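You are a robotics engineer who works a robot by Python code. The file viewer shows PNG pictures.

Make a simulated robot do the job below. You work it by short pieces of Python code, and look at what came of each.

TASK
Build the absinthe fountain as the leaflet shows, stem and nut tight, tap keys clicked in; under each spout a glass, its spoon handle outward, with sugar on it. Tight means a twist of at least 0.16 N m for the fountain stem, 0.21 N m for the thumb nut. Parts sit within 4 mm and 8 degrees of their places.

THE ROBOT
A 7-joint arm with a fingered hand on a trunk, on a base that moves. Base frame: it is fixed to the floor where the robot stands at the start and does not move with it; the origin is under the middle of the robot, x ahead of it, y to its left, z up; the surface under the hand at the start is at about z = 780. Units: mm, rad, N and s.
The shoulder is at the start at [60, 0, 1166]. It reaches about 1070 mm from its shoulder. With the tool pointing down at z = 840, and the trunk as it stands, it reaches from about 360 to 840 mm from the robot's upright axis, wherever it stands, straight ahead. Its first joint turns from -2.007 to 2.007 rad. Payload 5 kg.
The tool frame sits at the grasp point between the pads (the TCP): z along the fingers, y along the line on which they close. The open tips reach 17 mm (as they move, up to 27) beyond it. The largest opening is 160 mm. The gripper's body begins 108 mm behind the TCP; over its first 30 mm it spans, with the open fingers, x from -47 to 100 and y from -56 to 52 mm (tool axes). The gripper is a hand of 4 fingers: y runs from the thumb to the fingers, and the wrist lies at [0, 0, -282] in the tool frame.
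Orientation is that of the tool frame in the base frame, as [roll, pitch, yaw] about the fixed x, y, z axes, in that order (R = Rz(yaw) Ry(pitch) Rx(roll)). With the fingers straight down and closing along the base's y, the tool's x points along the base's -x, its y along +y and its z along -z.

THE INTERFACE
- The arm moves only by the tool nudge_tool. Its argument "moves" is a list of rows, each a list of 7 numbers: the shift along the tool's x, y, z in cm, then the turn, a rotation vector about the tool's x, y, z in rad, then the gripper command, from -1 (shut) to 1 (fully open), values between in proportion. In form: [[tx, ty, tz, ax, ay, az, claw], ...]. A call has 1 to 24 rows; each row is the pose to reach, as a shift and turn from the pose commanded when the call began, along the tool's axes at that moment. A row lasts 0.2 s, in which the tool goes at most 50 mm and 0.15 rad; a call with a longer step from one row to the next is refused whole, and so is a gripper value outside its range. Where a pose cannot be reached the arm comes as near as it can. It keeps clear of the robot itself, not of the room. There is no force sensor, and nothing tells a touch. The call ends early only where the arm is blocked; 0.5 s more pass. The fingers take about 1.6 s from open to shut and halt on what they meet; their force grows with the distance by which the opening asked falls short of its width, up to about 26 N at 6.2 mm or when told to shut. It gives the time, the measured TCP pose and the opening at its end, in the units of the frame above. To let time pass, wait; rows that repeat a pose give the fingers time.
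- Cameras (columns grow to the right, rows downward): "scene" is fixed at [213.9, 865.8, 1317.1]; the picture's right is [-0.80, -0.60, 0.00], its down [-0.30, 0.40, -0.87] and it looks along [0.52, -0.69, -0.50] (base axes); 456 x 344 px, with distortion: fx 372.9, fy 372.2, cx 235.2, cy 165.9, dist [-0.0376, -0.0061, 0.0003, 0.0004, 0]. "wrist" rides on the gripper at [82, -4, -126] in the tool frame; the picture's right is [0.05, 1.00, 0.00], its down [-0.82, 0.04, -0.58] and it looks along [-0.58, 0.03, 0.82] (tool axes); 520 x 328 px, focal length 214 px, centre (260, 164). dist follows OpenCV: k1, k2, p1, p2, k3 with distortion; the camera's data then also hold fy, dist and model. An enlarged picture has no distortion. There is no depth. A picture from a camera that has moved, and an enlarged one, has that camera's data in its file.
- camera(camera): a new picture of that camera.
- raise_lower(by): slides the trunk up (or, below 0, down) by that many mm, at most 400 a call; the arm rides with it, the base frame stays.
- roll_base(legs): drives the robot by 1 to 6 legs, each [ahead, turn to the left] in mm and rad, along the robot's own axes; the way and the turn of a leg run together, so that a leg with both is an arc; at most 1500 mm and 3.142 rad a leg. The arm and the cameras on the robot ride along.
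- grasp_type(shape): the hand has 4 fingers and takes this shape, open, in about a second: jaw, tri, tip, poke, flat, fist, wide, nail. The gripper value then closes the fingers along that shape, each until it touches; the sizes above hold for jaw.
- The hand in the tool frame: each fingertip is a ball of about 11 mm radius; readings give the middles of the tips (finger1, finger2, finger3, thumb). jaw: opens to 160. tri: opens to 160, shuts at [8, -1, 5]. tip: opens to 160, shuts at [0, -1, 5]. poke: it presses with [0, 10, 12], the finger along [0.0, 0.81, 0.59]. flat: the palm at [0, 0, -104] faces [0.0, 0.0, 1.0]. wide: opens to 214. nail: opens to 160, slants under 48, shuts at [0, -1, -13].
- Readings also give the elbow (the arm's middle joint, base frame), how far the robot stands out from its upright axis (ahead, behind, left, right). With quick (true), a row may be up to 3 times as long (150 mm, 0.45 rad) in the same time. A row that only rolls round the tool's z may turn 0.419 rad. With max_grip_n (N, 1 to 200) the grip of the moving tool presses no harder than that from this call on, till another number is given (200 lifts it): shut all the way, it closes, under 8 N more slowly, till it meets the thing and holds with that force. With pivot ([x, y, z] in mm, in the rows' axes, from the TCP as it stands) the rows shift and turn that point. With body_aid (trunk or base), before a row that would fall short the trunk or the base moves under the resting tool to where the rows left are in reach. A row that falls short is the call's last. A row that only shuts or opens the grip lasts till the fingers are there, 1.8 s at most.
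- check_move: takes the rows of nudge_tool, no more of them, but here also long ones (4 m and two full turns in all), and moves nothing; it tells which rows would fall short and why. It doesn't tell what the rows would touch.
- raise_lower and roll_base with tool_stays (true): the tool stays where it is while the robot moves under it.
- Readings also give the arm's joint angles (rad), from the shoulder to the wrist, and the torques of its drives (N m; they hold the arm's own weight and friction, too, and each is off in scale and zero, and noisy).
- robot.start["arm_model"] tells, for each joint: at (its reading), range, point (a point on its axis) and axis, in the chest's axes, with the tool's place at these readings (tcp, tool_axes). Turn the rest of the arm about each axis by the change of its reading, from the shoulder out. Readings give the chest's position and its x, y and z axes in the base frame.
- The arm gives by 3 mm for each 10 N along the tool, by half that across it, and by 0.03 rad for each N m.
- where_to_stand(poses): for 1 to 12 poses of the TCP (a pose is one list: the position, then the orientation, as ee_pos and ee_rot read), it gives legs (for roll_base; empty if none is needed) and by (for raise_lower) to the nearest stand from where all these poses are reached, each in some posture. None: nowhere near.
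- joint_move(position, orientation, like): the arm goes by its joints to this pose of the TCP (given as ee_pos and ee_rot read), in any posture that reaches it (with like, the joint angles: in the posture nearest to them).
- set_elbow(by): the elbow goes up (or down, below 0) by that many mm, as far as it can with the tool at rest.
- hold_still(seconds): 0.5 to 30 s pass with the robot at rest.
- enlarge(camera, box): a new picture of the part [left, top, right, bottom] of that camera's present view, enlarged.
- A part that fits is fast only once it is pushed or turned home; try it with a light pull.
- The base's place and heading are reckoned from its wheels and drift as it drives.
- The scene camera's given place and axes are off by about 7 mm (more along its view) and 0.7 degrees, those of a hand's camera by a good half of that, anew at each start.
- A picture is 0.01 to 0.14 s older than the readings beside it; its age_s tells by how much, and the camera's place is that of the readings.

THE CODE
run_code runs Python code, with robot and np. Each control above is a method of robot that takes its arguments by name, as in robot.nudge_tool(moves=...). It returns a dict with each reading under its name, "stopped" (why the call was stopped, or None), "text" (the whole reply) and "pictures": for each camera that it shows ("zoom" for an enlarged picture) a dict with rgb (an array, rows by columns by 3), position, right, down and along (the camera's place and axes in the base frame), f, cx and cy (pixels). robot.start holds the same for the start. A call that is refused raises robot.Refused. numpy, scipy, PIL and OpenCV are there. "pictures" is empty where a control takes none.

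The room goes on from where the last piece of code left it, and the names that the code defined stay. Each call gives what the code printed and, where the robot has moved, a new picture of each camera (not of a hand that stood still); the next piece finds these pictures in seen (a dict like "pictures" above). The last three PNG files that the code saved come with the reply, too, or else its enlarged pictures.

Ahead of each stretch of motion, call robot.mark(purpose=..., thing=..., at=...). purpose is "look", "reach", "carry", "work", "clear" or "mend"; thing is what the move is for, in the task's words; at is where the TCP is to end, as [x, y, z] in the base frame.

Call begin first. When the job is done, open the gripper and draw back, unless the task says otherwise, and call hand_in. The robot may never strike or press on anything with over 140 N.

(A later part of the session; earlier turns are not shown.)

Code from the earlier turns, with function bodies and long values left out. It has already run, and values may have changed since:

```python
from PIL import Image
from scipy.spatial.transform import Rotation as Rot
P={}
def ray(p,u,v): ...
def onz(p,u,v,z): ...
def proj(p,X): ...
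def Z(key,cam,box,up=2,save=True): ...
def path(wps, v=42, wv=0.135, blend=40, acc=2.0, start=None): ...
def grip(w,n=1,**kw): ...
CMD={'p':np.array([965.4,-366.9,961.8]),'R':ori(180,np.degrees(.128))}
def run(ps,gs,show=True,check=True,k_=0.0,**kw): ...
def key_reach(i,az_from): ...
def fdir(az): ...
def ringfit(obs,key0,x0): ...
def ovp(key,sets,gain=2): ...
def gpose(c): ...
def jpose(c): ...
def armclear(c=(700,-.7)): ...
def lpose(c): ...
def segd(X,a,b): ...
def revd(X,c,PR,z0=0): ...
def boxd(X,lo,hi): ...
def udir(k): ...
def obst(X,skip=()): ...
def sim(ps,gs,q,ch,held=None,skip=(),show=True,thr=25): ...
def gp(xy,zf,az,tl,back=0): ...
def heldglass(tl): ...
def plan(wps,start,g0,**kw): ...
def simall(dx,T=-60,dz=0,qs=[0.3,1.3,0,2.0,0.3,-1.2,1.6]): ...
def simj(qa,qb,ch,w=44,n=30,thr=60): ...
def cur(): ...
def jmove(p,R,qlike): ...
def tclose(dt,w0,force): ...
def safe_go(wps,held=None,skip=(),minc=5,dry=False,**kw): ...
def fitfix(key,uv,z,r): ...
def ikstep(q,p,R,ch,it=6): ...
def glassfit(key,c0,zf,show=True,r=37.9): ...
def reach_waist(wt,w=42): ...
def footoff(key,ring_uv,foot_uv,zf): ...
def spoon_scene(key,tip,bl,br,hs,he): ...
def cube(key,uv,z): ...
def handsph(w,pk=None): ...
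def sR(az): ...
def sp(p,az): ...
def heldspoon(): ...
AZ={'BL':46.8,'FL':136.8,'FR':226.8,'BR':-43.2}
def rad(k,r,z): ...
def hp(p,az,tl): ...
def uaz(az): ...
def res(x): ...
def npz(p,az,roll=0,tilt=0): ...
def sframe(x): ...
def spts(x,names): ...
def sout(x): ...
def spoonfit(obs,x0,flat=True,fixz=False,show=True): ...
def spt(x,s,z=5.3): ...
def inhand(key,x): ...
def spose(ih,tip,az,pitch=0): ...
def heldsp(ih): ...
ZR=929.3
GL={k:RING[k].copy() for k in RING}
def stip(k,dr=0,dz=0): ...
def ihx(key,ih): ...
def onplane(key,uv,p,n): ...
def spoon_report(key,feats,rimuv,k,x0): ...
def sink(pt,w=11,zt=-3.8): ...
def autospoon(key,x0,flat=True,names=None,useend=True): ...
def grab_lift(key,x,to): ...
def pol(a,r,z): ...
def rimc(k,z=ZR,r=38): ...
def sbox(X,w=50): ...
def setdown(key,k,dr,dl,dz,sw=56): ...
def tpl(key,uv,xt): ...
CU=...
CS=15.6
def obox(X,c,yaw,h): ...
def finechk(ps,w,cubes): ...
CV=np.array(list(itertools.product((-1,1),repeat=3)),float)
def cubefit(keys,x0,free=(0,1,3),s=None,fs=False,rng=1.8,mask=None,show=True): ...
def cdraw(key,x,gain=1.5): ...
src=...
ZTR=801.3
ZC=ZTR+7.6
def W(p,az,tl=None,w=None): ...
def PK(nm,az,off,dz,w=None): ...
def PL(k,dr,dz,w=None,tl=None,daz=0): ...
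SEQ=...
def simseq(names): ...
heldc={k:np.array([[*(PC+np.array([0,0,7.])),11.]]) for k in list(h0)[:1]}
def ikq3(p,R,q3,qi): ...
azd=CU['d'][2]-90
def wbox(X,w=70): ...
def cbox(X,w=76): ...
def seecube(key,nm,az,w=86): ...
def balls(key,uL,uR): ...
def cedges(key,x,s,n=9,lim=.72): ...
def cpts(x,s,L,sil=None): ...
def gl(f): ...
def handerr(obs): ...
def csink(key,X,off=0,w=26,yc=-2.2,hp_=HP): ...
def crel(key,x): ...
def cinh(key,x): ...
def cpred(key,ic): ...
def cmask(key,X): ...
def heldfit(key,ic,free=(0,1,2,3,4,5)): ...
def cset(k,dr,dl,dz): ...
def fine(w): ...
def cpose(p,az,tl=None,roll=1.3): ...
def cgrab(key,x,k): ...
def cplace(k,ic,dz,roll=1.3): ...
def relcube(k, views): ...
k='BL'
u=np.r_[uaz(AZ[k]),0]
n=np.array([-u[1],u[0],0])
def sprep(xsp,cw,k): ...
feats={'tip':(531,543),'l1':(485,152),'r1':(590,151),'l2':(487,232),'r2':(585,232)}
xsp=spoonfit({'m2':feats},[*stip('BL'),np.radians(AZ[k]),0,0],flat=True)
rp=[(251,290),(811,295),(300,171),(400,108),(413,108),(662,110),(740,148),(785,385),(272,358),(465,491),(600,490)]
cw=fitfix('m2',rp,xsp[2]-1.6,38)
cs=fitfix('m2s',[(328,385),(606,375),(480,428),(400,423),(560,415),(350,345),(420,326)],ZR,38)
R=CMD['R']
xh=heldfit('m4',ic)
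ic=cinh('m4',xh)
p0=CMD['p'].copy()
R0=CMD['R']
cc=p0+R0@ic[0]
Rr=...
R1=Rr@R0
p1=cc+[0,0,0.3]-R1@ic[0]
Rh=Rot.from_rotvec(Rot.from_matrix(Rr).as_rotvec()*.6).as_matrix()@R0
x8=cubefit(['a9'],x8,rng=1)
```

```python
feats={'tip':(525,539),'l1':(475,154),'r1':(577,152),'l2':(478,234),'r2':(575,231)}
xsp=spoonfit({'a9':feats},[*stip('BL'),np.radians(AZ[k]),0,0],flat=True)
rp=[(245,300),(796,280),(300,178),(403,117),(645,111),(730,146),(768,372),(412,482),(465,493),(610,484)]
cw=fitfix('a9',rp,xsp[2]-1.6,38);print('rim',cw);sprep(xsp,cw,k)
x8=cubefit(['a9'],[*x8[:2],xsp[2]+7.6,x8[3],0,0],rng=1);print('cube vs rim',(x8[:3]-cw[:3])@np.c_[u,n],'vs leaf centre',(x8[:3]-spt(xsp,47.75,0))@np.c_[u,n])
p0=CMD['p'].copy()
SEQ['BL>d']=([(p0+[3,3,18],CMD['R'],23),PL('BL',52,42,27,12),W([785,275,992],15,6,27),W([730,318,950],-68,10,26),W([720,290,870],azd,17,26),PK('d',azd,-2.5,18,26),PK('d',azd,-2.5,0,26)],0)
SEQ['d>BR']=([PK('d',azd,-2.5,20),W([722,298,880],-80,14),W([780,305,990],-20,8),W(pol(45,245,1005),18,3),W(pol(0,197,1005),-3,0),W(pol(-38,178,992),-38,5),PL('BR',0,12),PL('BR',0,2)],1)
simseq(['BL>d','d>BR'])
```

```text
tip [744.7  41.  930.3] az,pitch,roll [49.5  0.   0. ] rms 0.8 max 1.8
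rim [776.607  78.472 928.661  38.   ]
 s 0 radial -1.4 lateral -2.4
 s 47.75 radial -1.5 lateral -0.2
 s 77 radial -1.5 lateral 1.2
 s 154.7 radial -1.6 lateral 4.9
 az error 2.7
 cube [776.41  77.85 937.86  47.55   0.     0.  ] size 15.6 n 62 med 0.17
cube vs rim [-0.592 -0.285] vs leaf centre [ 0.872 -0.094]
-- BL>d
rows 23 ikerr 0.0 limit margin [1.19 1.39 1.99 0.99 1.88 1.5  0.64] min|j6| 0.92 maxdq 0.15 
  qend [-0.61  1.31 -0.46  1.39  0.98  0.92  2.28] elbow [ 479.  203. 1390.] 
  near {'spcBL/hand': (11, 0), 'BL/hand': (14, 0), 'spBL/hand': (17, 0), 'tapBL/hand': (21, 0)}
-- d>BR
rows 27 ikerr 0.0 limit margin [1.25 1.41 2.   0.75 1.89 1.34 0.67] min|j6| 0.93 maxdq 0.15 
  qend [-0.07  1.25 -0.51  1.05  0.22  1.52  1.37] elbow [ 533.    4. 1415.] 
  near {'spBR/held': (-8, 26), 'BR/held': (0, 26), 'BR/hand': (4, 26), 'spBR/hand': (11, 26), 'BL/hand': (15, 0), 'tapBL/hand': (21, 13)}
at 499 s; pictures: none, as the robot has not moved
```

```python
w_=SEQ['BL>d'][0]
robot.mark(purpose='reach',thing='sugar cube',at=w_[-2][0].tolist())
safe_go(w_[:-1],None,('tray','rack'),blend=35,acc=3)
Z('e1','wrist',cbox([*CU['d'][:2],ZC],110))
x0=[*CU['d'][:2],ZC,CU['d'][2],0,0];xb=cubefit(['e1'],x0,rng=3);xb=cubefit(['e1'],xb,rng=1.2);crel('e1',xb)
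xf=cubefit(['e1'],xb,free=(0,1,2,3),rng=1.0);crel('e1',xf);cdraw('e1',xf,1.8)
Z('e1s','scene',[190,60,270,200]);
```

```text
rows 23 ikerr 0.0 limit margin [1.19 1.43 1.99 0.99 1.9  1.5  0.64] min|j6| 0.94 maxdq 0.15 
  qend [-0.62  1.28 -0.47  1.42  0.96  0.94  2.28] elbow [ 475.  204. 1405.] 
  near {'spcBL/hand': (10, 0), 'BL/hand': (11, 0), 'spBL/hand': (15, 0), 'tapBL/hand': (21, 1)}
t 504.4 stop None pos [721.2 263.2 837.2] rot [3.116, 0.309, -1.49] w 26.5 
 q [-0.623, 1.285, -0.478, 1.407, 0.963, 0.951, 2.285] tq [-0.73, -29.28, -6.5, -6.86, 0.34, 0.37, 0.2] 
 tips [[30.5, 121.5, -12.8], [-0.4, 24.5, 5.2], [-30.6, 124.9, -15.4], [0.2, -26.0, 5.0]] elbow [472.4, 207.4, 1403.2] chest [94.7, -0.9, 1326.0] base [91.9, -4.9, 0.0] out [710.0, 302.0, 345.0, 345.0]
 err [ 0.9 -0.3 -1.9] [-5.  2.  1.]
<string>:20: RuntimeWarning: invalid value encountered in scalar divide
numpy/_core/fromnumeric.py:3860: RuntimeWarning: Mean of empty slice.
  return _methods._mean(a, axis=axis, dtype=dtype,
numpy/_core/_methods.py:144: RuntimeWarning: invalid value encountered in scalar divide
  ret = ret.dtype.type(ret / rcount)
 cube [3432.38  480.84  808.9     4.45    0.      0.  ] size 15.6 n 0 med nan
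 cube [3432.38  480.84  808.9     4.45    0.      0.  ] size 15.6 n 0 med nan
 cube from pinch: along az 6.0, toward finger -2717.8, ball over bottom 31.7 dyaw -0.2 tilt [0. 0.]
 cube [3432.38  480.84  808.9     4.45    0.      0.  ] size 15.6 n 0 med nan
 cube from pinch: along az 6.0, toward finger -2717.8, ball over bottom 31.7 dyaw -0.2 tilt [0. 0.]
at 504 s; pictures: scene, wrist, e1.png, e1s.png
```

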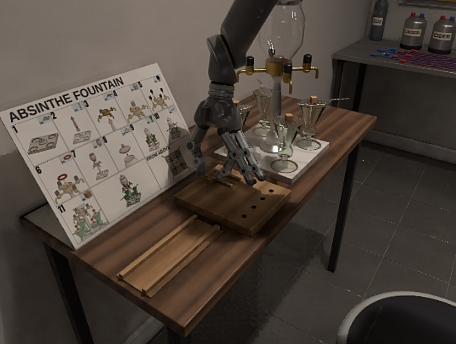

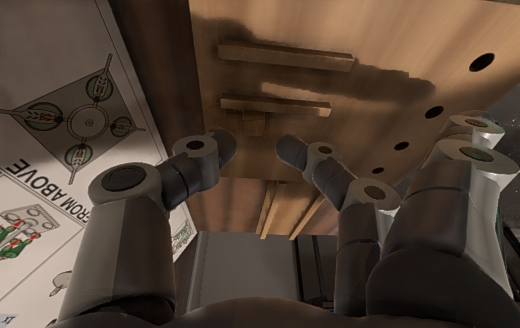

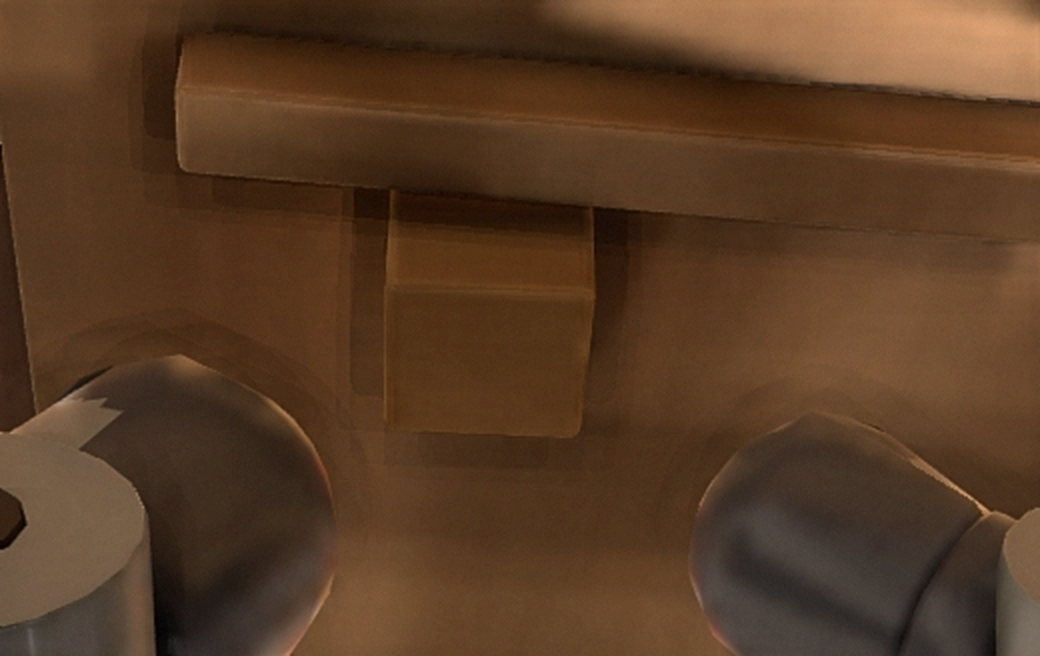

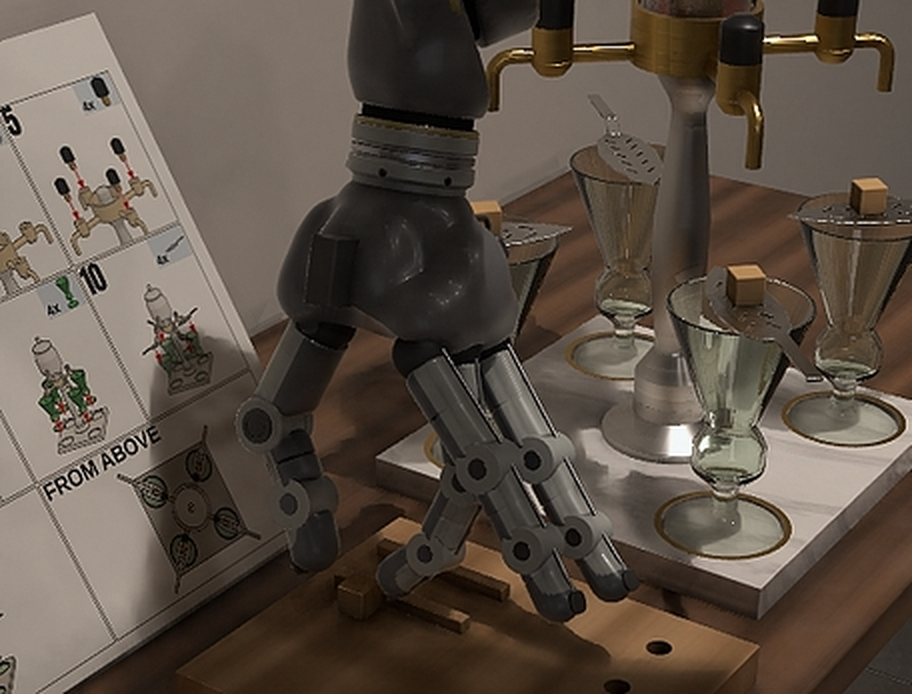

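```python
exec(src.replace("g[i]>2.5","g[i]>GT[0]").replace("loss='cauchy',f_scale=.2)","loss='cauchy',f_scale=.2,bounds=(z0-np.r_[[6]*len(free),[1] if fs else []],z0+np.r_[[6]*len(free),[1] if fs else []]))").replace("        r=least_squares(","        z0=np.r_[x[list(free)],[s] if fs else []]\n        r=least_squares("))
GT=[1.0]
c_,yw=cube('e1',[(385,284),(596,292),(583,438),(386,430)],ZTR+15.2)
dm=lambda key,X: X[2]>ZC-2
xb=cubefit(['e1'],[*c_[:2],ZC,4.6,0,0],rng=1.0,mask=dm);crel('e1',xb)
xf=cubefit(['e1'],xb,free=(0,1,2,3),rng=.8,mask=dm);crel('e1',xf);cdraw('e1',xf,2.2)
print('rail edge',onz('e1',392,188,808.3),onz('e1',700,214,808.3))
```

```text
[724.7 262.  816.5] sides [16.  15.8 16.1 15.7] yaw 4.9
 cube [724.78 262.1  808.9    4.6    0.     0.  ] size 15.6 n 46 med 0.09
 cube from pinch: along az 3.1, toward finger -1.4, ball over bottom 31.7 dyaw -0.1 tilt [0. 0.]
 cube [724.95 260.72 810.3    4.52   0.     0.  ] size 15.6 n 49 med 0.05
 cube from pinch: along az 4.5, toward finger -1.5, ball over bottom 30.3 dyaw -0.2 tilt [0. 0.]
rail edge [733.306 252.483 808.3  ] [709.291 251.715 808.3  ]
at 504 s; pictures: e1.png
```

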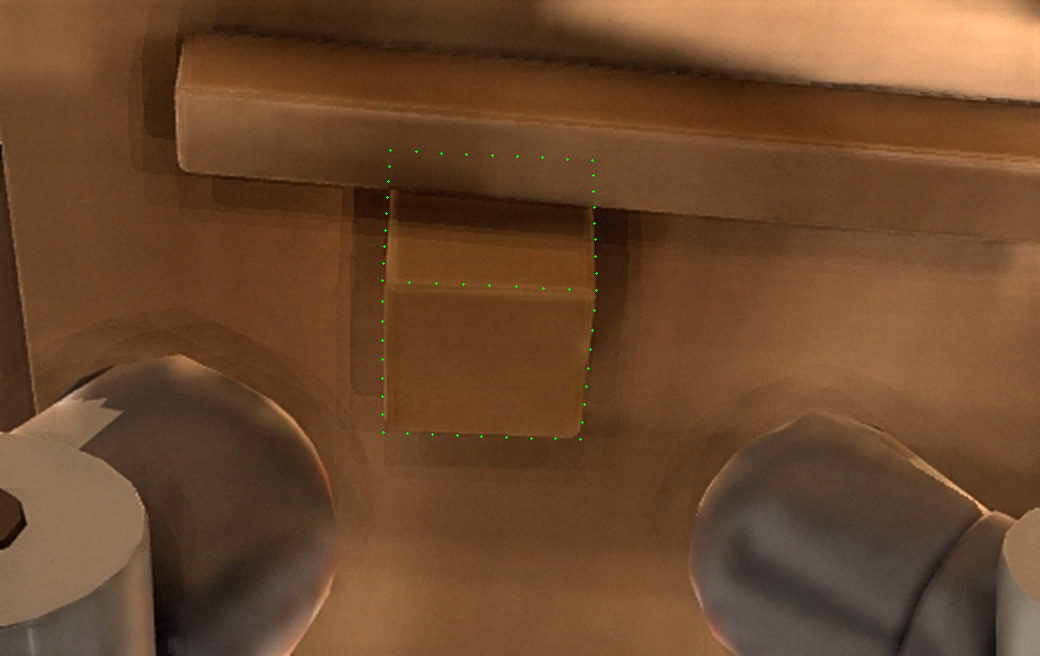

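```python
csink('e1',.6*xb+.4*xf,off=-2.5,w=26,yc=-1.8,hp_=15.6)
Z('e2','wrist',cbox([*CU['d'][:2],ZC],110))
x2=cubefit(['e2'],xb,rng=2.2,mask=dm);x2=cubefit(['e2'],x2,rng=1,mask=dm);crel('e2',x2);x2f=cubefit(['e2'],x2,free=(0,1,2,3),rng=.8,mask=dm);crel('e2',x2f);cdraw('e2',x2f,2.2)
```

```text
shift [  1.22   -1.039 -15.552]
t 505.8 stop None pos [721.6 261.5 823. ] rot [3.118, 0.309, -1.49] w 26.3 
 q [-0.613, 1.314, -0.469, 1.382, 0.976, 0.937, 2.281] tq [-0.12, -28.99, -5.52, -6.37, 0.25, 0.47, 0.08] 
 tips [[30.5, 121.5, -12.8], [-0.4, 24.5, 5.2], [-30.6, 124.9, -15.4], [0.3, -25.4, 4.0]] elbow [478.2, 203.9, 1389.8] chest [94.6, -1.0, 1326.0] base [91.9, -4.9, 0.0] out [711.0, 302.0, 345.0, 345.0]
 err [ 0.1 -0.9 -0.5] [-5.  0.  1.]
 cube [726.2  261.52 808.9   -1.56   0.     0.  ] size 15.6 n 31 med 0.24
 cube [726.25 261.55 808.9   -1.63   0.     0.  ] size 15.6 n 23 med 0.14
 cube from pinch: along az 2.2, toward finger -4.0, ball over bottom 16.3 dyaw -6.3 tilt [0. 0.]
 cube [726.28 258.46 811.69  -1.7    0.     0.  ] size 15.6 n 26 med 0.13
 cube from pinch: along az 5.3, toward finger -3.8, ball over bottom 13.5 dyaw -6.3 tilt [0. 0.]
at 506 s; pictures: scene, wrist, e2.png
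```

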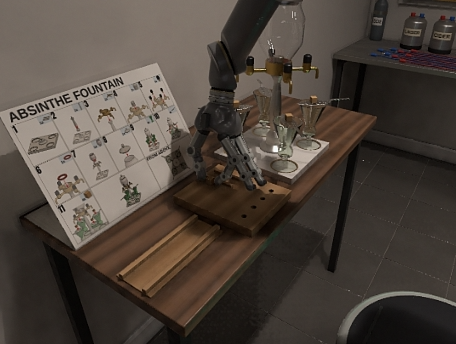

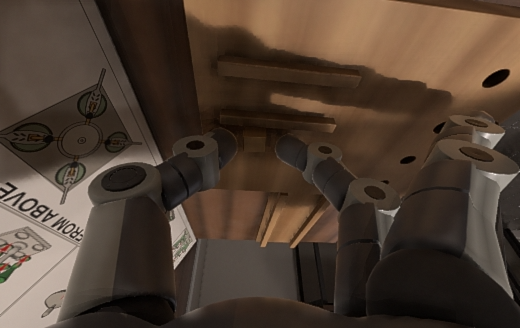

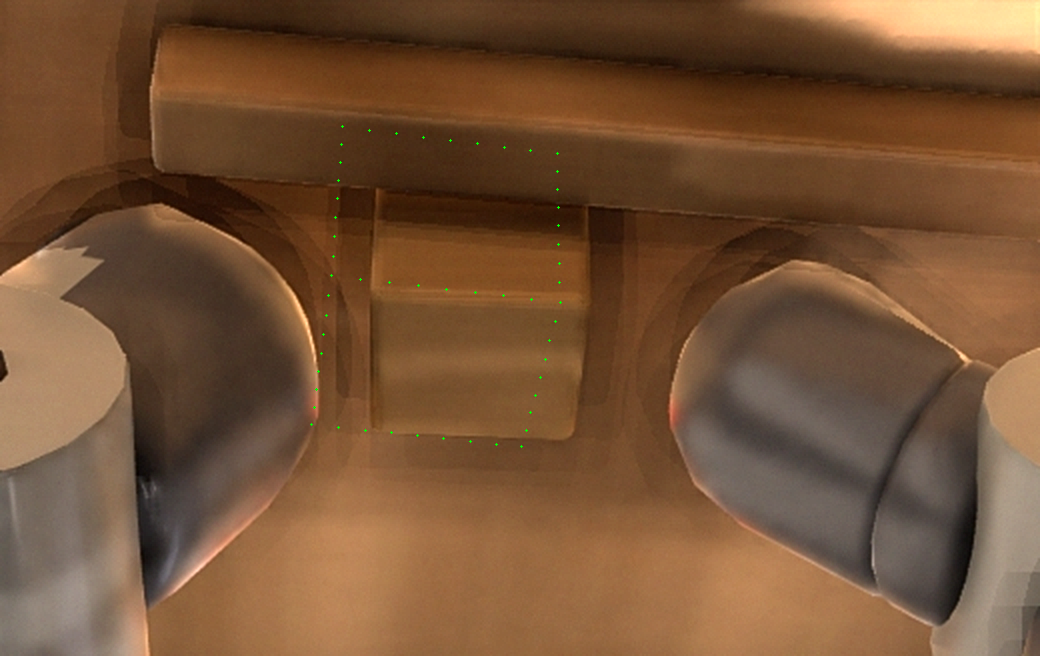

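```python
c_,yw=cube('e2',[(370,291),(591,300),(576,440),(370,432)],ZTR+15.2)
x2=cubefit(['e2'],[*c_[:2],ZC,4.6,0,0],rng=.8,mask=dm);crel('e2',x2);x2f=cubefit(['e2'],x2,free=(0,1,2,3),rng=.7,mask=dm);crel('e2',x2f);cdraw('e2',x2f,2.2)
```

```text
[722.6 261.4 816.5] sides [15.8 15.7 16.  15.6] yaw 4.6
 cube [722.75 261.26 808.9    4.45   0.     0.  ] size 15.6 n 47 med 0.06
 cube from pinch: along az 2.2, toward finger -0.5, ball over bottom 16.3 dyaw -0.2 tilt [0. 0.]
 cube [722.86 260.25 809.79   4.38   0.     0.  ] size 15.6 n 49 med 0.05
 cube from pinch: along az 3.2, toward finger -0.6, ball over bottom 15.4 dyaw -0.2 tilt [0. 0.]
at 506 s; pictures: e2.png
```

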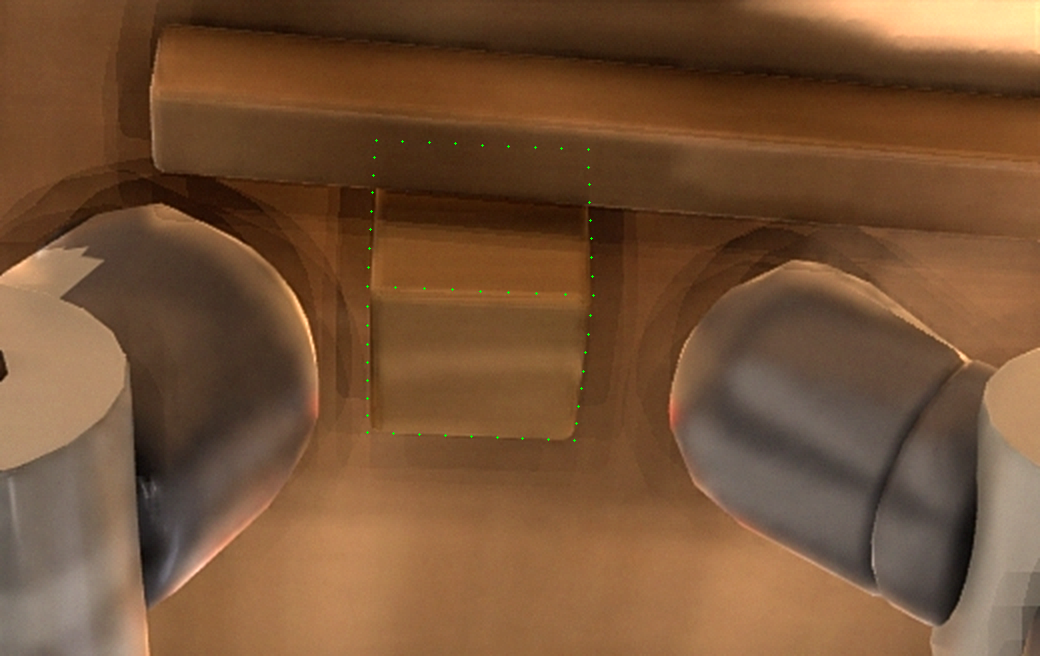

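```python
p1=CMD['p'].copy();R=CMD['R'];ic=cinh('e2',x2f);ic=(np.array([ic[0][0],-1.2,ic[0][2]+.3]),ic[1])
robot.mark(purpose='reach',thing='sugar cube',at=p1.tolist())
grip(0,max_grip_n=5)
robot.mark(purpose='carry',thing='sugar cube',at=PL('BR',0,0)[0].tolist())
run([(p1+d_,R) for d_ in([0,0,3],[0,1,10],[0,3,18],[0,6,25])],[-1]*4,max_grip_n=3)
GT[0]=1.5
xh=heldfit('e3',ic);print(cinh('e3',xh)[0])
ic=cinh('e3',xh);k='BR';hov=cplace(k,ic,10)
wps=[W([722,300,885],-79,14),W([780,305,990],-20,9),W(pol(45,245,1005),18,5),W(pol(0,197,1005),-3,1),W(pol(-38,178,992),-38,5),hov]
safe_go(wps,heldc,('tray','rack'),blend=35,acc=2.5,dry=True)
ps,gs=path(wps,start=(CMD['p'],CMD['R']),blend=35,acc=2.5);q,ch=cur();sim(ps,gs,q,ch,heldc,('tray','rack'),thr=60);
print([int(np.linalg.norm(p_+R_@[0,0,-282]-(ch+[60,0,0]))) for p_,R_ in ps])
```

```text
t 507.1 stop None pos [721.5 261.4 822.8] rot [3.116, 0.309, -1.49] w 13.1 
 q [-0.613, 1.314, -0.469, 1.382, 0.976, 0.937, 2.281] tq [-0.08, -28.85, -5.52, -6.86, 0.29, 0.52, 0.1] 
 tips [[30.0, 115.8, -6.8], [-0.9, 17.2, 5.6], [-29.8, 114.9, -7.4], [-0.1, -18.2, 4.1]] elbow [478.2, 203.9, 1389.8] chest [94.7, -1.0, 1326.0] base [91.9, -4.9, 0.0] out [709.0, 302.0, 345.0, 345.0]
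t 508.4 stop None pos [722.4 266.4 846.1] rot [3.118, 0.309, -1.49] w 12.8 
 q [-0.63, 1.269, -0.483, 1.412, 0.951, 0.956, 2.297] tq [-0.52, -29.51, -5.77, -6.57, 0.19, 0.62, 0.1] 
 tips [[29.1, 115.0, -5.7], [0.3, 17.9, 5.7], [-29.8, 110.2, -2.7], [-0.1, -18.2, 4.1]] elbow [468.3, 206.8, 1408.6] chest [94.8, -0.9, 1326.0] base [91.9, -4.9, 0.0] out [710.0, 302.0, 345.0, 345.0]
 err [ 0.9 -2.  -2.4] [-5.  0.  1.]
 cube [719.95 266.24 831.7    6.01  -0.94  -0.03] size 15.6 n 46 med 0.04
 cube [719.95 266.24 831.71   5.95  -0.85   0.02] size 15.6 n 46 med 0.04
 cube from pinch: along az 1.7, toward finger 2.1, ball over bottom 16.4 dyaw 1.2 tilt [-0.9  0. ]
[ 4.295  0.45  12.936]
rows 27 ikerr 0.0 limit margin [1.24 1.4  2.   0.65 1.93 1.31 0.66] min|j6| 0.96 maxdq 0.14 
  qend [-0.07  1.23 -0.52  1.06  0.21  1.54  1.37] elbow [ 532.    7. 1421.] 
  near {'spBR/held': (2, 26), 'BR/held': (10, 26), 'spBR/hand': (10, 26), 'tapBR/hand': (12, 25), 'BR/hand': (15, 26), 'tapBL/hand': (21, 12), 'wall/hand': (21, 18)}
every row is in reach
fingertips at the last pose, as now bent (base frame): [[791.0, -210.0, 997.0], [824.0, -114.0, 987.0], [746.0, -170.0, 1001.0], [845.0, -85.0, 988.0]]
rows 27 ikerr 0.0 limit margin [1.24 1.4  2.   0.65 1.93 1.31 0.66] min|j6| 0.96 maxdq 0.14 
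  qend [-0.07  1.23 -0.52  1.06  0.21  1.54  1.37] elbow [ 532.    7. 1421.] 
  near {'spBR/held': (2, 26), 'BR/held': (10, 26), 'spBR/hand': (10, 26), 'tapBR/hand': (12, 25), 'BR/hand': (15, 26), 'tapBL/hand': (21, 12), 'wall/hand': (21, 18), 'BL/hand': (28, 0), 'tapBR/held': (28, 25), 'fountain/hand': (38, 26), 'spBL/hand': (41, 12), 'FR/hand': (47, 26), 'spBL/held': (49, 15), 'fountain/arm': (50, 26), 'table/hand': (52, 0), 'table/held': (54, 0), 'spcBL/hand': (57, 0)}
[644, 647, 658, 669, 680, 691, 701, 712, 721, 730, 737, 743, 749, 755, 760, 758, 753, 749, 747, 743, 737, 731, 725, 720, 715, 713, 712]
at 508 s; pictures: scene, wrist, e3.png
```

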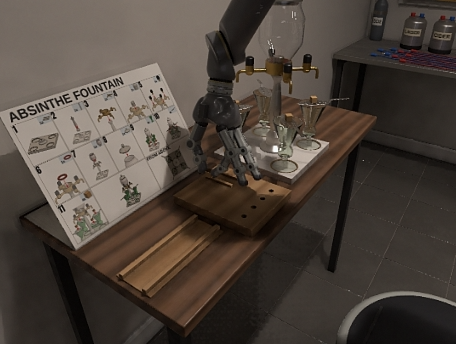

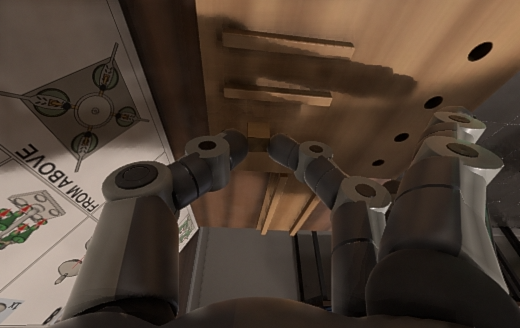

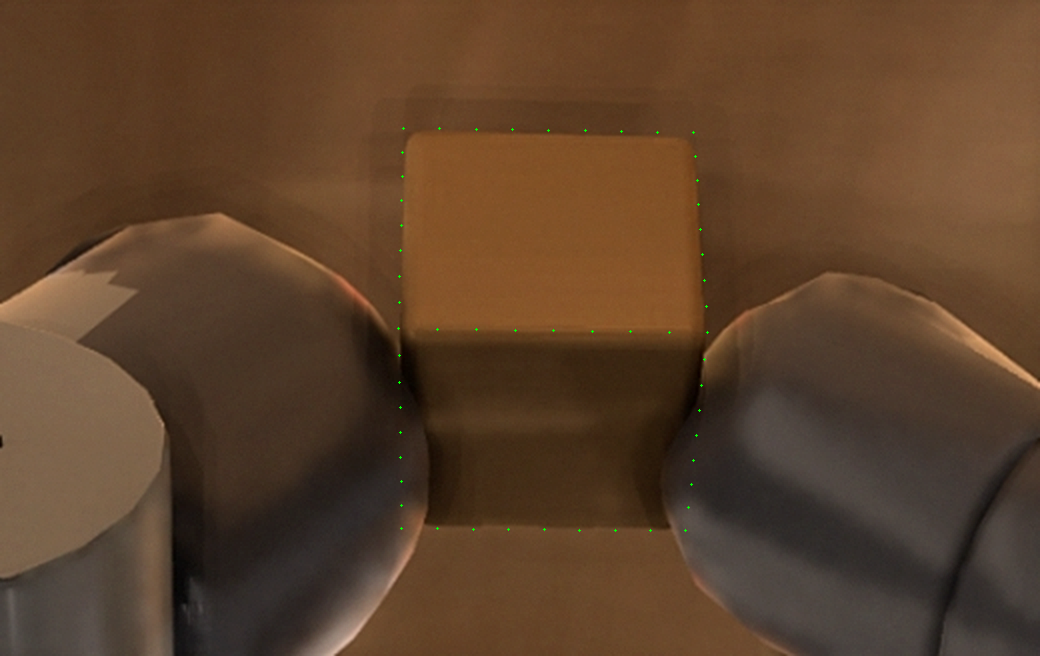

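```python
wps=[W([724,302,890],-76,14),W([785,300,990],-15,9),W(pol(45,245,1005),22,5),W(pol(0,194,1005),-3,1),W(pol(-41,182,992),-42,5),hov]
ps,gs=path(wps,start=(CMD['p'],CMD['R']),blend=35,acc=2.0,v=46,wv=.145);sim(ps,gs,q,ch,heldc,('tray','rack'),thr=45);
print(max(np.linalg.norm(b[0]-a[0]) for a,b in zip(ps,ps[1:])),max(Rot.from_matrix(a[1].T@b[1]).magnitude() for a,b in zip(ps,ps[1:])))
wps2=[W([724,302,890],-76,14),W([785,295,990],-20,9),W(pol(45,250,1005),14,5),W(pol(0,194,1005),-6,1),W(pol(-41,182,992),-42,5),hov]
ps,gs=path(wps2,start=(CMD['p'],CMD['R']),blend=35,acc=2.0,v=46,wv=.145);sim(ps,gs,q,ch,heldc,('tray','rack'),thr=45);
```

```text
rows 25 ikerr 0.0 limit margin [1.25 1.4  1.99 0.65 1.94 1.32 0.68] min|j6| 0.97 maxdq 0.16 
  qend [-0.07  1.23 -0.52  1.06  0.21  1.54  1.37] elbow [ 532.    7. 1421.] 
  near {'spBR/held': (2, 24), 'BR/held': (10, 24), 'spBR/hand': (10, 24), 'tapBR/hand': (13, 24), 'BR/hand': (15, 24), 'wall/hand': (25, 17), 'tapBL/hand': (27, 11), 'tapBR/held': (28, 23), 'BL/hand': (30, 0), 'fountain/hand': (38, 24), 'spBL/hand': (40, 11)}
45.22375359511186 0.1425531363324178
rows 24 ikerr 0.0 limit margin [1.25 1.38 1.99 0.61 1.94 1.28 0.68] min|j6| 0.97 maxdq 0.16 
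  qend [-0.07  1.23 -0.52  1.06  0.21  1.53  1.37] elbow [ 532.    7. 1421.] 
  near {'spBR/held': (2, 23), 'BR/held': (10, 23), 'spBR/hand': (10, 23), 'tapBR/hand': (13, 22), 'BR/hand': (15, 23), 'tapBL/hand': (20, 11), 'wall/hand': (24, 16), 'tapBR/held': (28, 22), 'BL/hand': (30, 0), 'fountain/hand': (38, 23), 'spBL/hand': (41, 10)}
at 508 s; pictures: none, as the robot has not moved
```

```python
wps=[W([724,302,890],-76,14),W([785,300,990],-17,9),W(pol(45,247,1005),19,5),W(pol(0,194,1005),-4,1),W(pol(-41,182,992),-42,5),hov]
safe_go(wps,heldc,('tray','rack'),blend=35,acc=2.0,v=46.5,wv=.146)
GT[0]=2.0
xh=heldfit('e4',ic);print(cinh('e4',xh)[0])
Z('e4w','wrist',[200,70,312,190]);ovp('e4w',[rimc(k)],1.4)
Z('e4s','scene',sbox([*GL[k],ZR+14],36));cdraw('e4s',xh,1.8)
```

```text
rows 24 ikerr 0.0 limit margin [1.25 1.4  1.99 0.64 1.95 1.3  0.68] min|j6| 0.97 maxdq 0.16 
  qend [-0.07  1.23 -0.52  1.06  0.21  1.54  1.37] elbow [ 532.    7. 1421.] 
  near {'spBR/held': (2, 23), 'BR/held': (10, 23), 'spBR/hand': (10, 23), 'tapBR/hand': (13, 23), 'BR/hand': (15, 23), 'wall/hand': (24, 16)}
t 513.6 stop None pos [781.  -75.3 962. ] rot [3.117, 0.31, -0.752] w 12.8 
 q [-0.075, 1.236, -0.522, 1.058, 0.213, 1.538, 1.368] tq [0.25, -31.2, -5.58, -9.15, 0.0, 0.45, 0.21] 
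 tips [[30.1, 113.5, -5.8], [0.3, 17.9, 5.7], [-30.1, 108.8, -3.2], [-0.1, -18.2, 4.1]] elbow [533.3, 6.3, 1422.6] chest [94.0, -0.5, 1324.6] base [91.9, -4.9, 0.0] out [825.0, 302.0, 345.0, 345.0]
 err [-0.  -0.  -0.1] [-4. -2.  3.]
 cube [779.67 -77.44 948.47  47.71  -0.96  -0.35] size 15.6 n 48 med 0.04
 cube [779.69 -77.41 948.49  47.53  -0.99  -0.26] size 15.6 n 47 med 0.03
 cube from pinch: along az 1.9, toward finger 2.1, ball over bottom 16.2 dyaw 0.6 tilt [-1.  -0.3]
[ 4.492  0.396 12.642]
at 514 s; pictures: scene, wrist, e4.png, e4w.png, e4s.png
```

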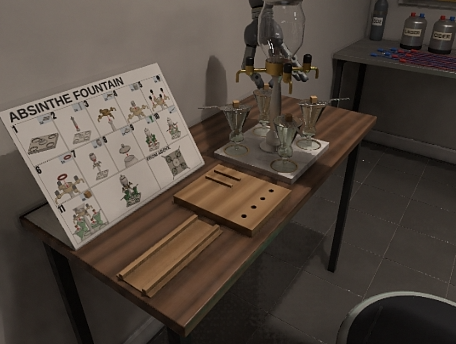

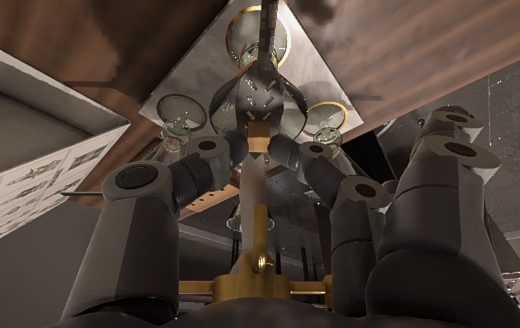

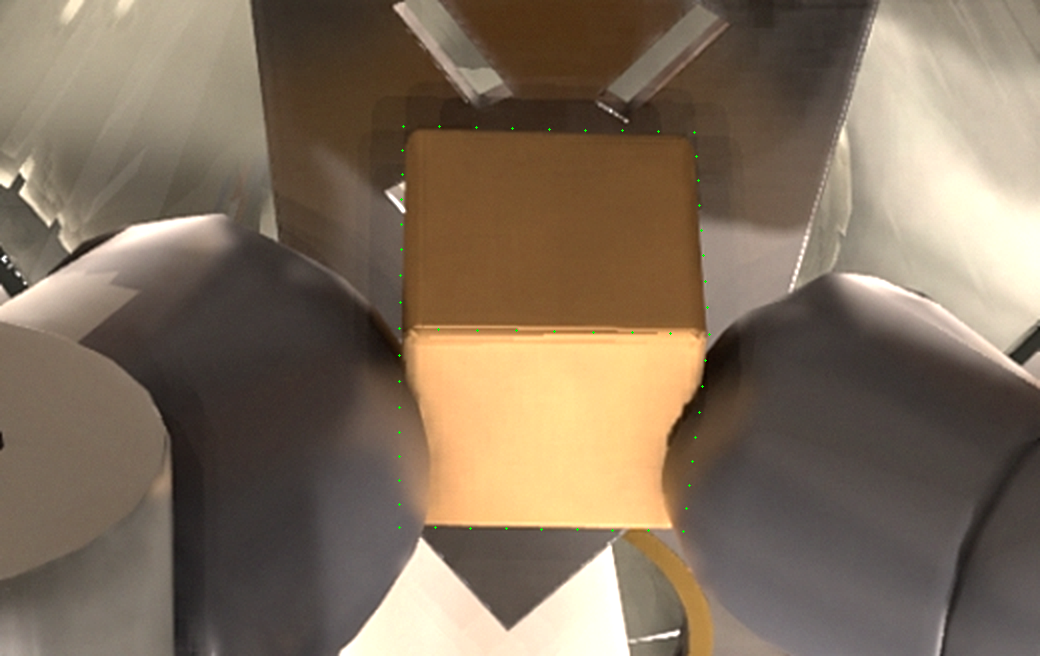

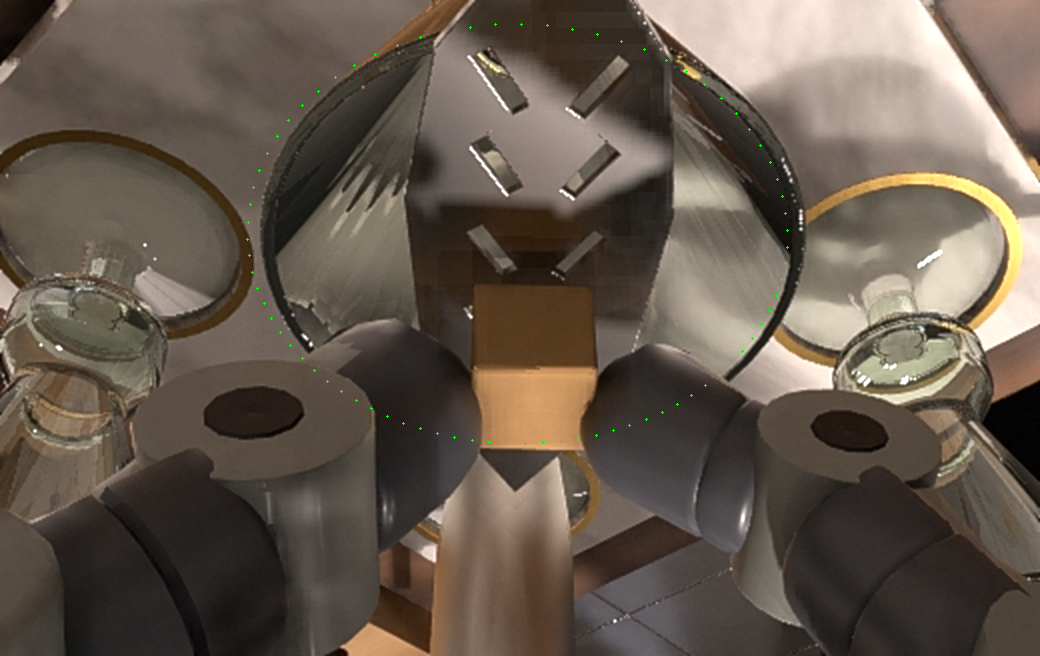

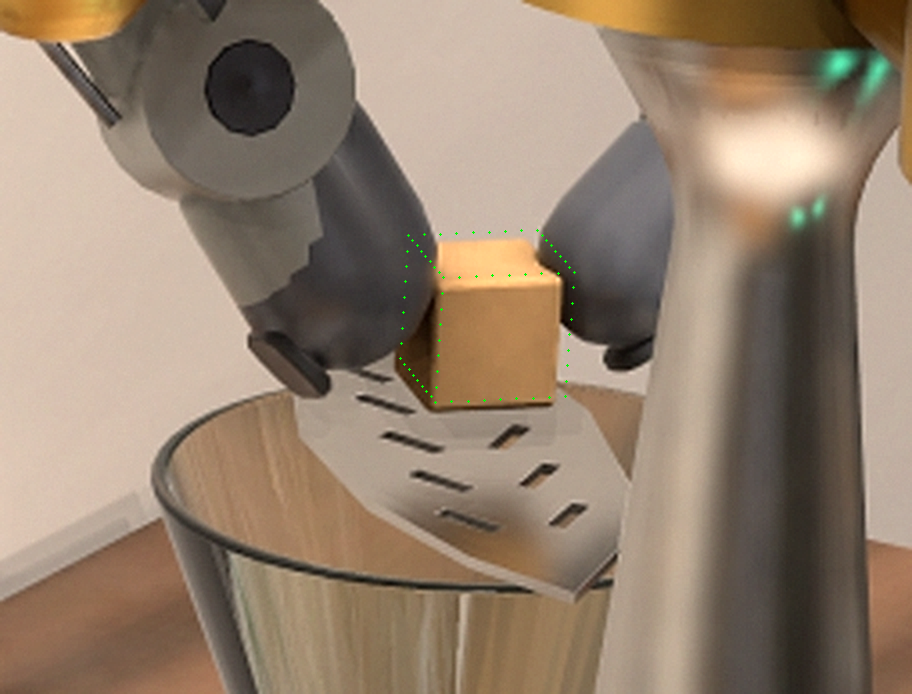

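```python
u=np.r_[uaz(AZ[k]),0];n=np.array([-u[1],u[0],0])
def scenecube(key,xh,corners):
    C8=cpts(xh,CS-.4,CV);Q=proj(key,C8);D=[]
    for uv in corners:
        j=np.argmin(np.linalg.norm(Q-uv,axis=1));o,d=ray(key,*uv);D.append(o+d*((C8[j]-o)@d)-C8[j])
    xs=xh.copy();xs[:3]+=np.mean(D,0);return xs
xs=scenecube('e4s',xh,[(432,410),(555,405),(561,277),(438,283)])
X=relcube(k,[('e4w',xh,{'l2':(496,164),'r2':(589,168),'l3':(491,249),'r3':(578,254)}),('e4s',xs,{'l3':(412,442),'r3':(509,436),'l4':(441,481),'r4':(538,476),'l5':(469,520),'r5':(568,515)})])
cw=fitfix('e4w',[(261,230),(805,235),(305,352),(730,378),(432,40),(668,47),(320,98),(765,120)],ZR,38);print('wrist rim',cw)
```

```text
e4w leaf centre [778.5 -76.8 930.9] cube [ 1.3  0.4 17.6]
e4s leaf centre [780.7 -77.4 930.9] cube [-0.8  0.2 16.8]
radial 0.1 lateral 0.1 gap 8.9
wrist rim [779.671 -77.971 929.3    38.   ]
at 514 s; pictures: none, as the robot has not moved
```

```python
ic=cinh('e4',xh)
cset(k,0.6,0,7.6)
xh=heldfit('e5',ic);print(cinh('e5',xh)[0])
Z('e5w','wrist',[200,70,312,190])
Z('e5s','scene',sbox([*GL[k],ZR+14],36));Image.fromarray(np.clip(P['e5s']['rgb']*1.8,0,255).astype(np.uint8)).save('e5s.png')
```

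```text
t 514.9 stop None pos [781.3 -74.9 954.5] rot [3.117, 0.31, -0.752] w 12.8 
 q [-0.073, 1.248, -0.518, 1.052, 0.218, 1.531, 1.372] tq [-1.02, -31.72, -5.87, -8.37, 0.06, 0.37, 0.17] 
 tips [[30.1, 113.5, -5.8], [0.3, 17.9, 5.7], [-30.1, 108.8, -3.2], [-0.1, -18.2, 4.1]] elbow [529.9, 9.0, 1414.8] chest [93.9, -0.6, 1324.6] base [91.9, -4.9, 0.0] out [825.0, 302.0, 345.0, 345.0]
 err [-0.2  0.8 -0. ] [-4. -2.  3.]
 cube [778.76 -76.9  939.72  48.97  -0.76  -0.67] size 15.6 n 48 med 0.05
 cube [779.03 -76.9  939.91  47.71  -0.87  -0.74] size 15.6 n 46 med 0.04
 cube from pinch: along az 1.6, toward finger 2.2, ball over bottom 16.4 dyaw 0.7 tilt [-0.9 -0.7]
[ 4.244  0.472 12.966]
at 515 s; pictures: scene, wrist, e5.png, e5w.png, e5s.png
```

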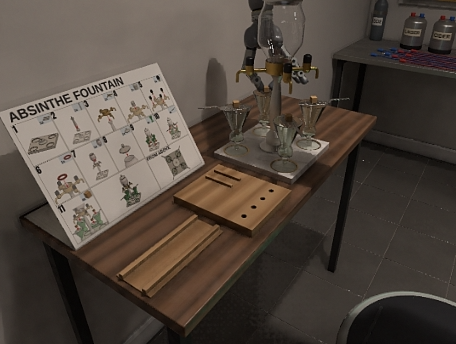

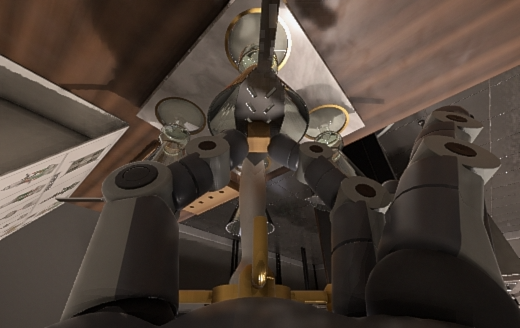

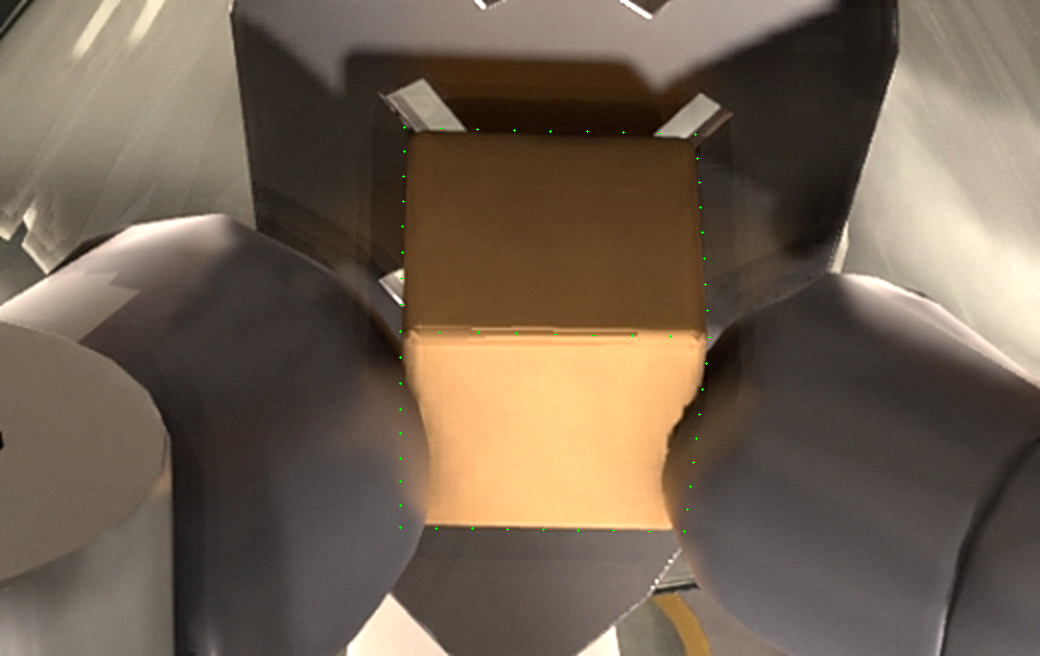

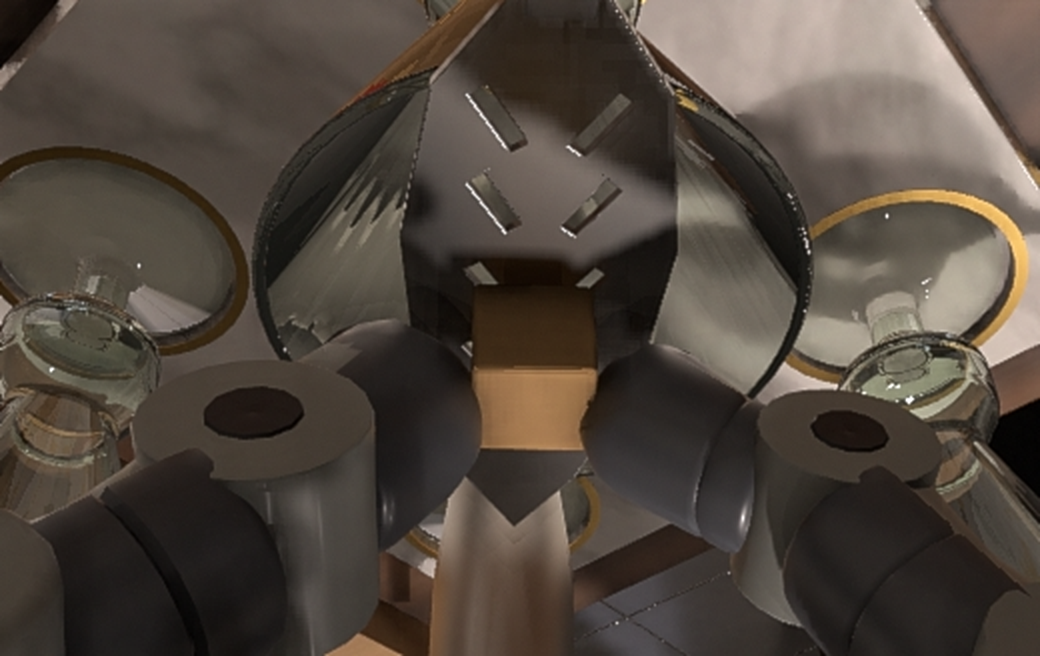

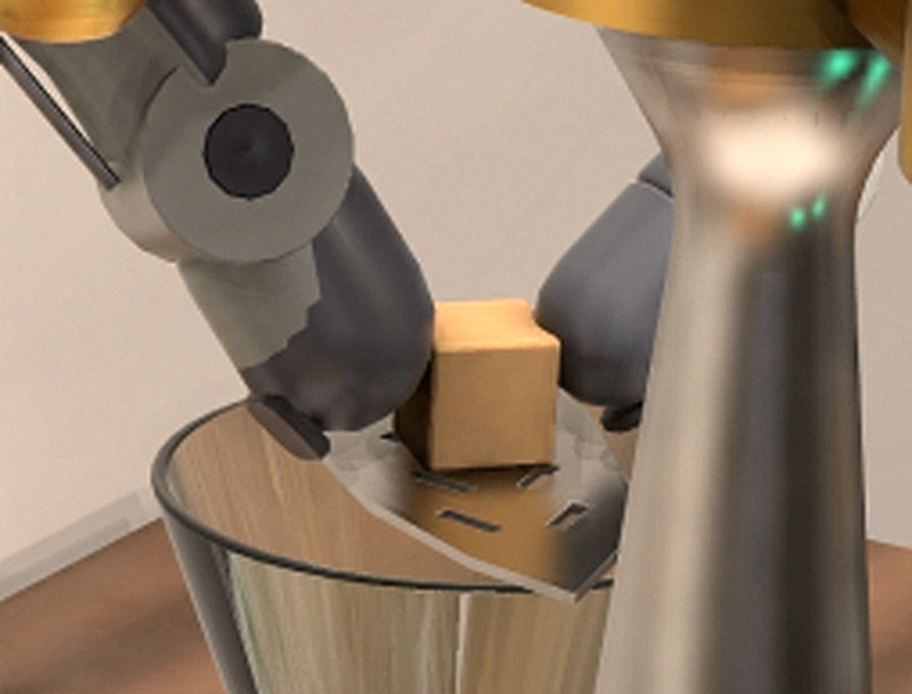

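```python
robot.mark(purpose='clear',thing='sugar cube',at=CMD['p'].tolist())
grip(26,n=2)
Z('e8','wrist',[200,70,312,190])
Z('e8s','scene',sbox([*GL[k],ZR+14],36));Image.fromarray(np.clip(P['e8s']['rgb']*1.8,0,255).astype(np.uint8)).save('e8s.png')
x8=cubefit(['e8'],[*xh[:2],ZR+1.6+7.6,AZ[k],0,0],rng=2);x8=cubefit(['e8'],x8,rng=1);cdraw('e8',x8)
```

```text
t 516.6 stop None pos [781.4 -74.8 954.5] rot [3.117, 0.31, -0.751] w 24.7 
 q [-0.073, 1.248, -0.518, 1.052, 0.218, 1.529, 1.372] tq [-0.38, -31.24, -4.64, -8.53, 0.05, 0.49, 0.24] 
 tips [[29.6, 123.9, -15.6], [0.0, 24.4, 6.4], [-30.2, 121.6, -11.4], [-0.3, -24.7, 4.4]] elbow [529.9, 9.0, 1414.8] chest [93.9, -0.5, 1324.6] base [91.9, -4.9, 0.0] out [825.0, 302.0, 345.0, 345.0]
 cube [777.89 -75.82 938.5  -41.84   0.     0.  ] size 15.6 n 62 med 0.09
 cube [777.92 -75.85 938.5  -41.73   0.     0.  ] size 15.6 n 61 med 0.08
at 517 s; pictures: scene, wrist, e8s.png, e8.png
```

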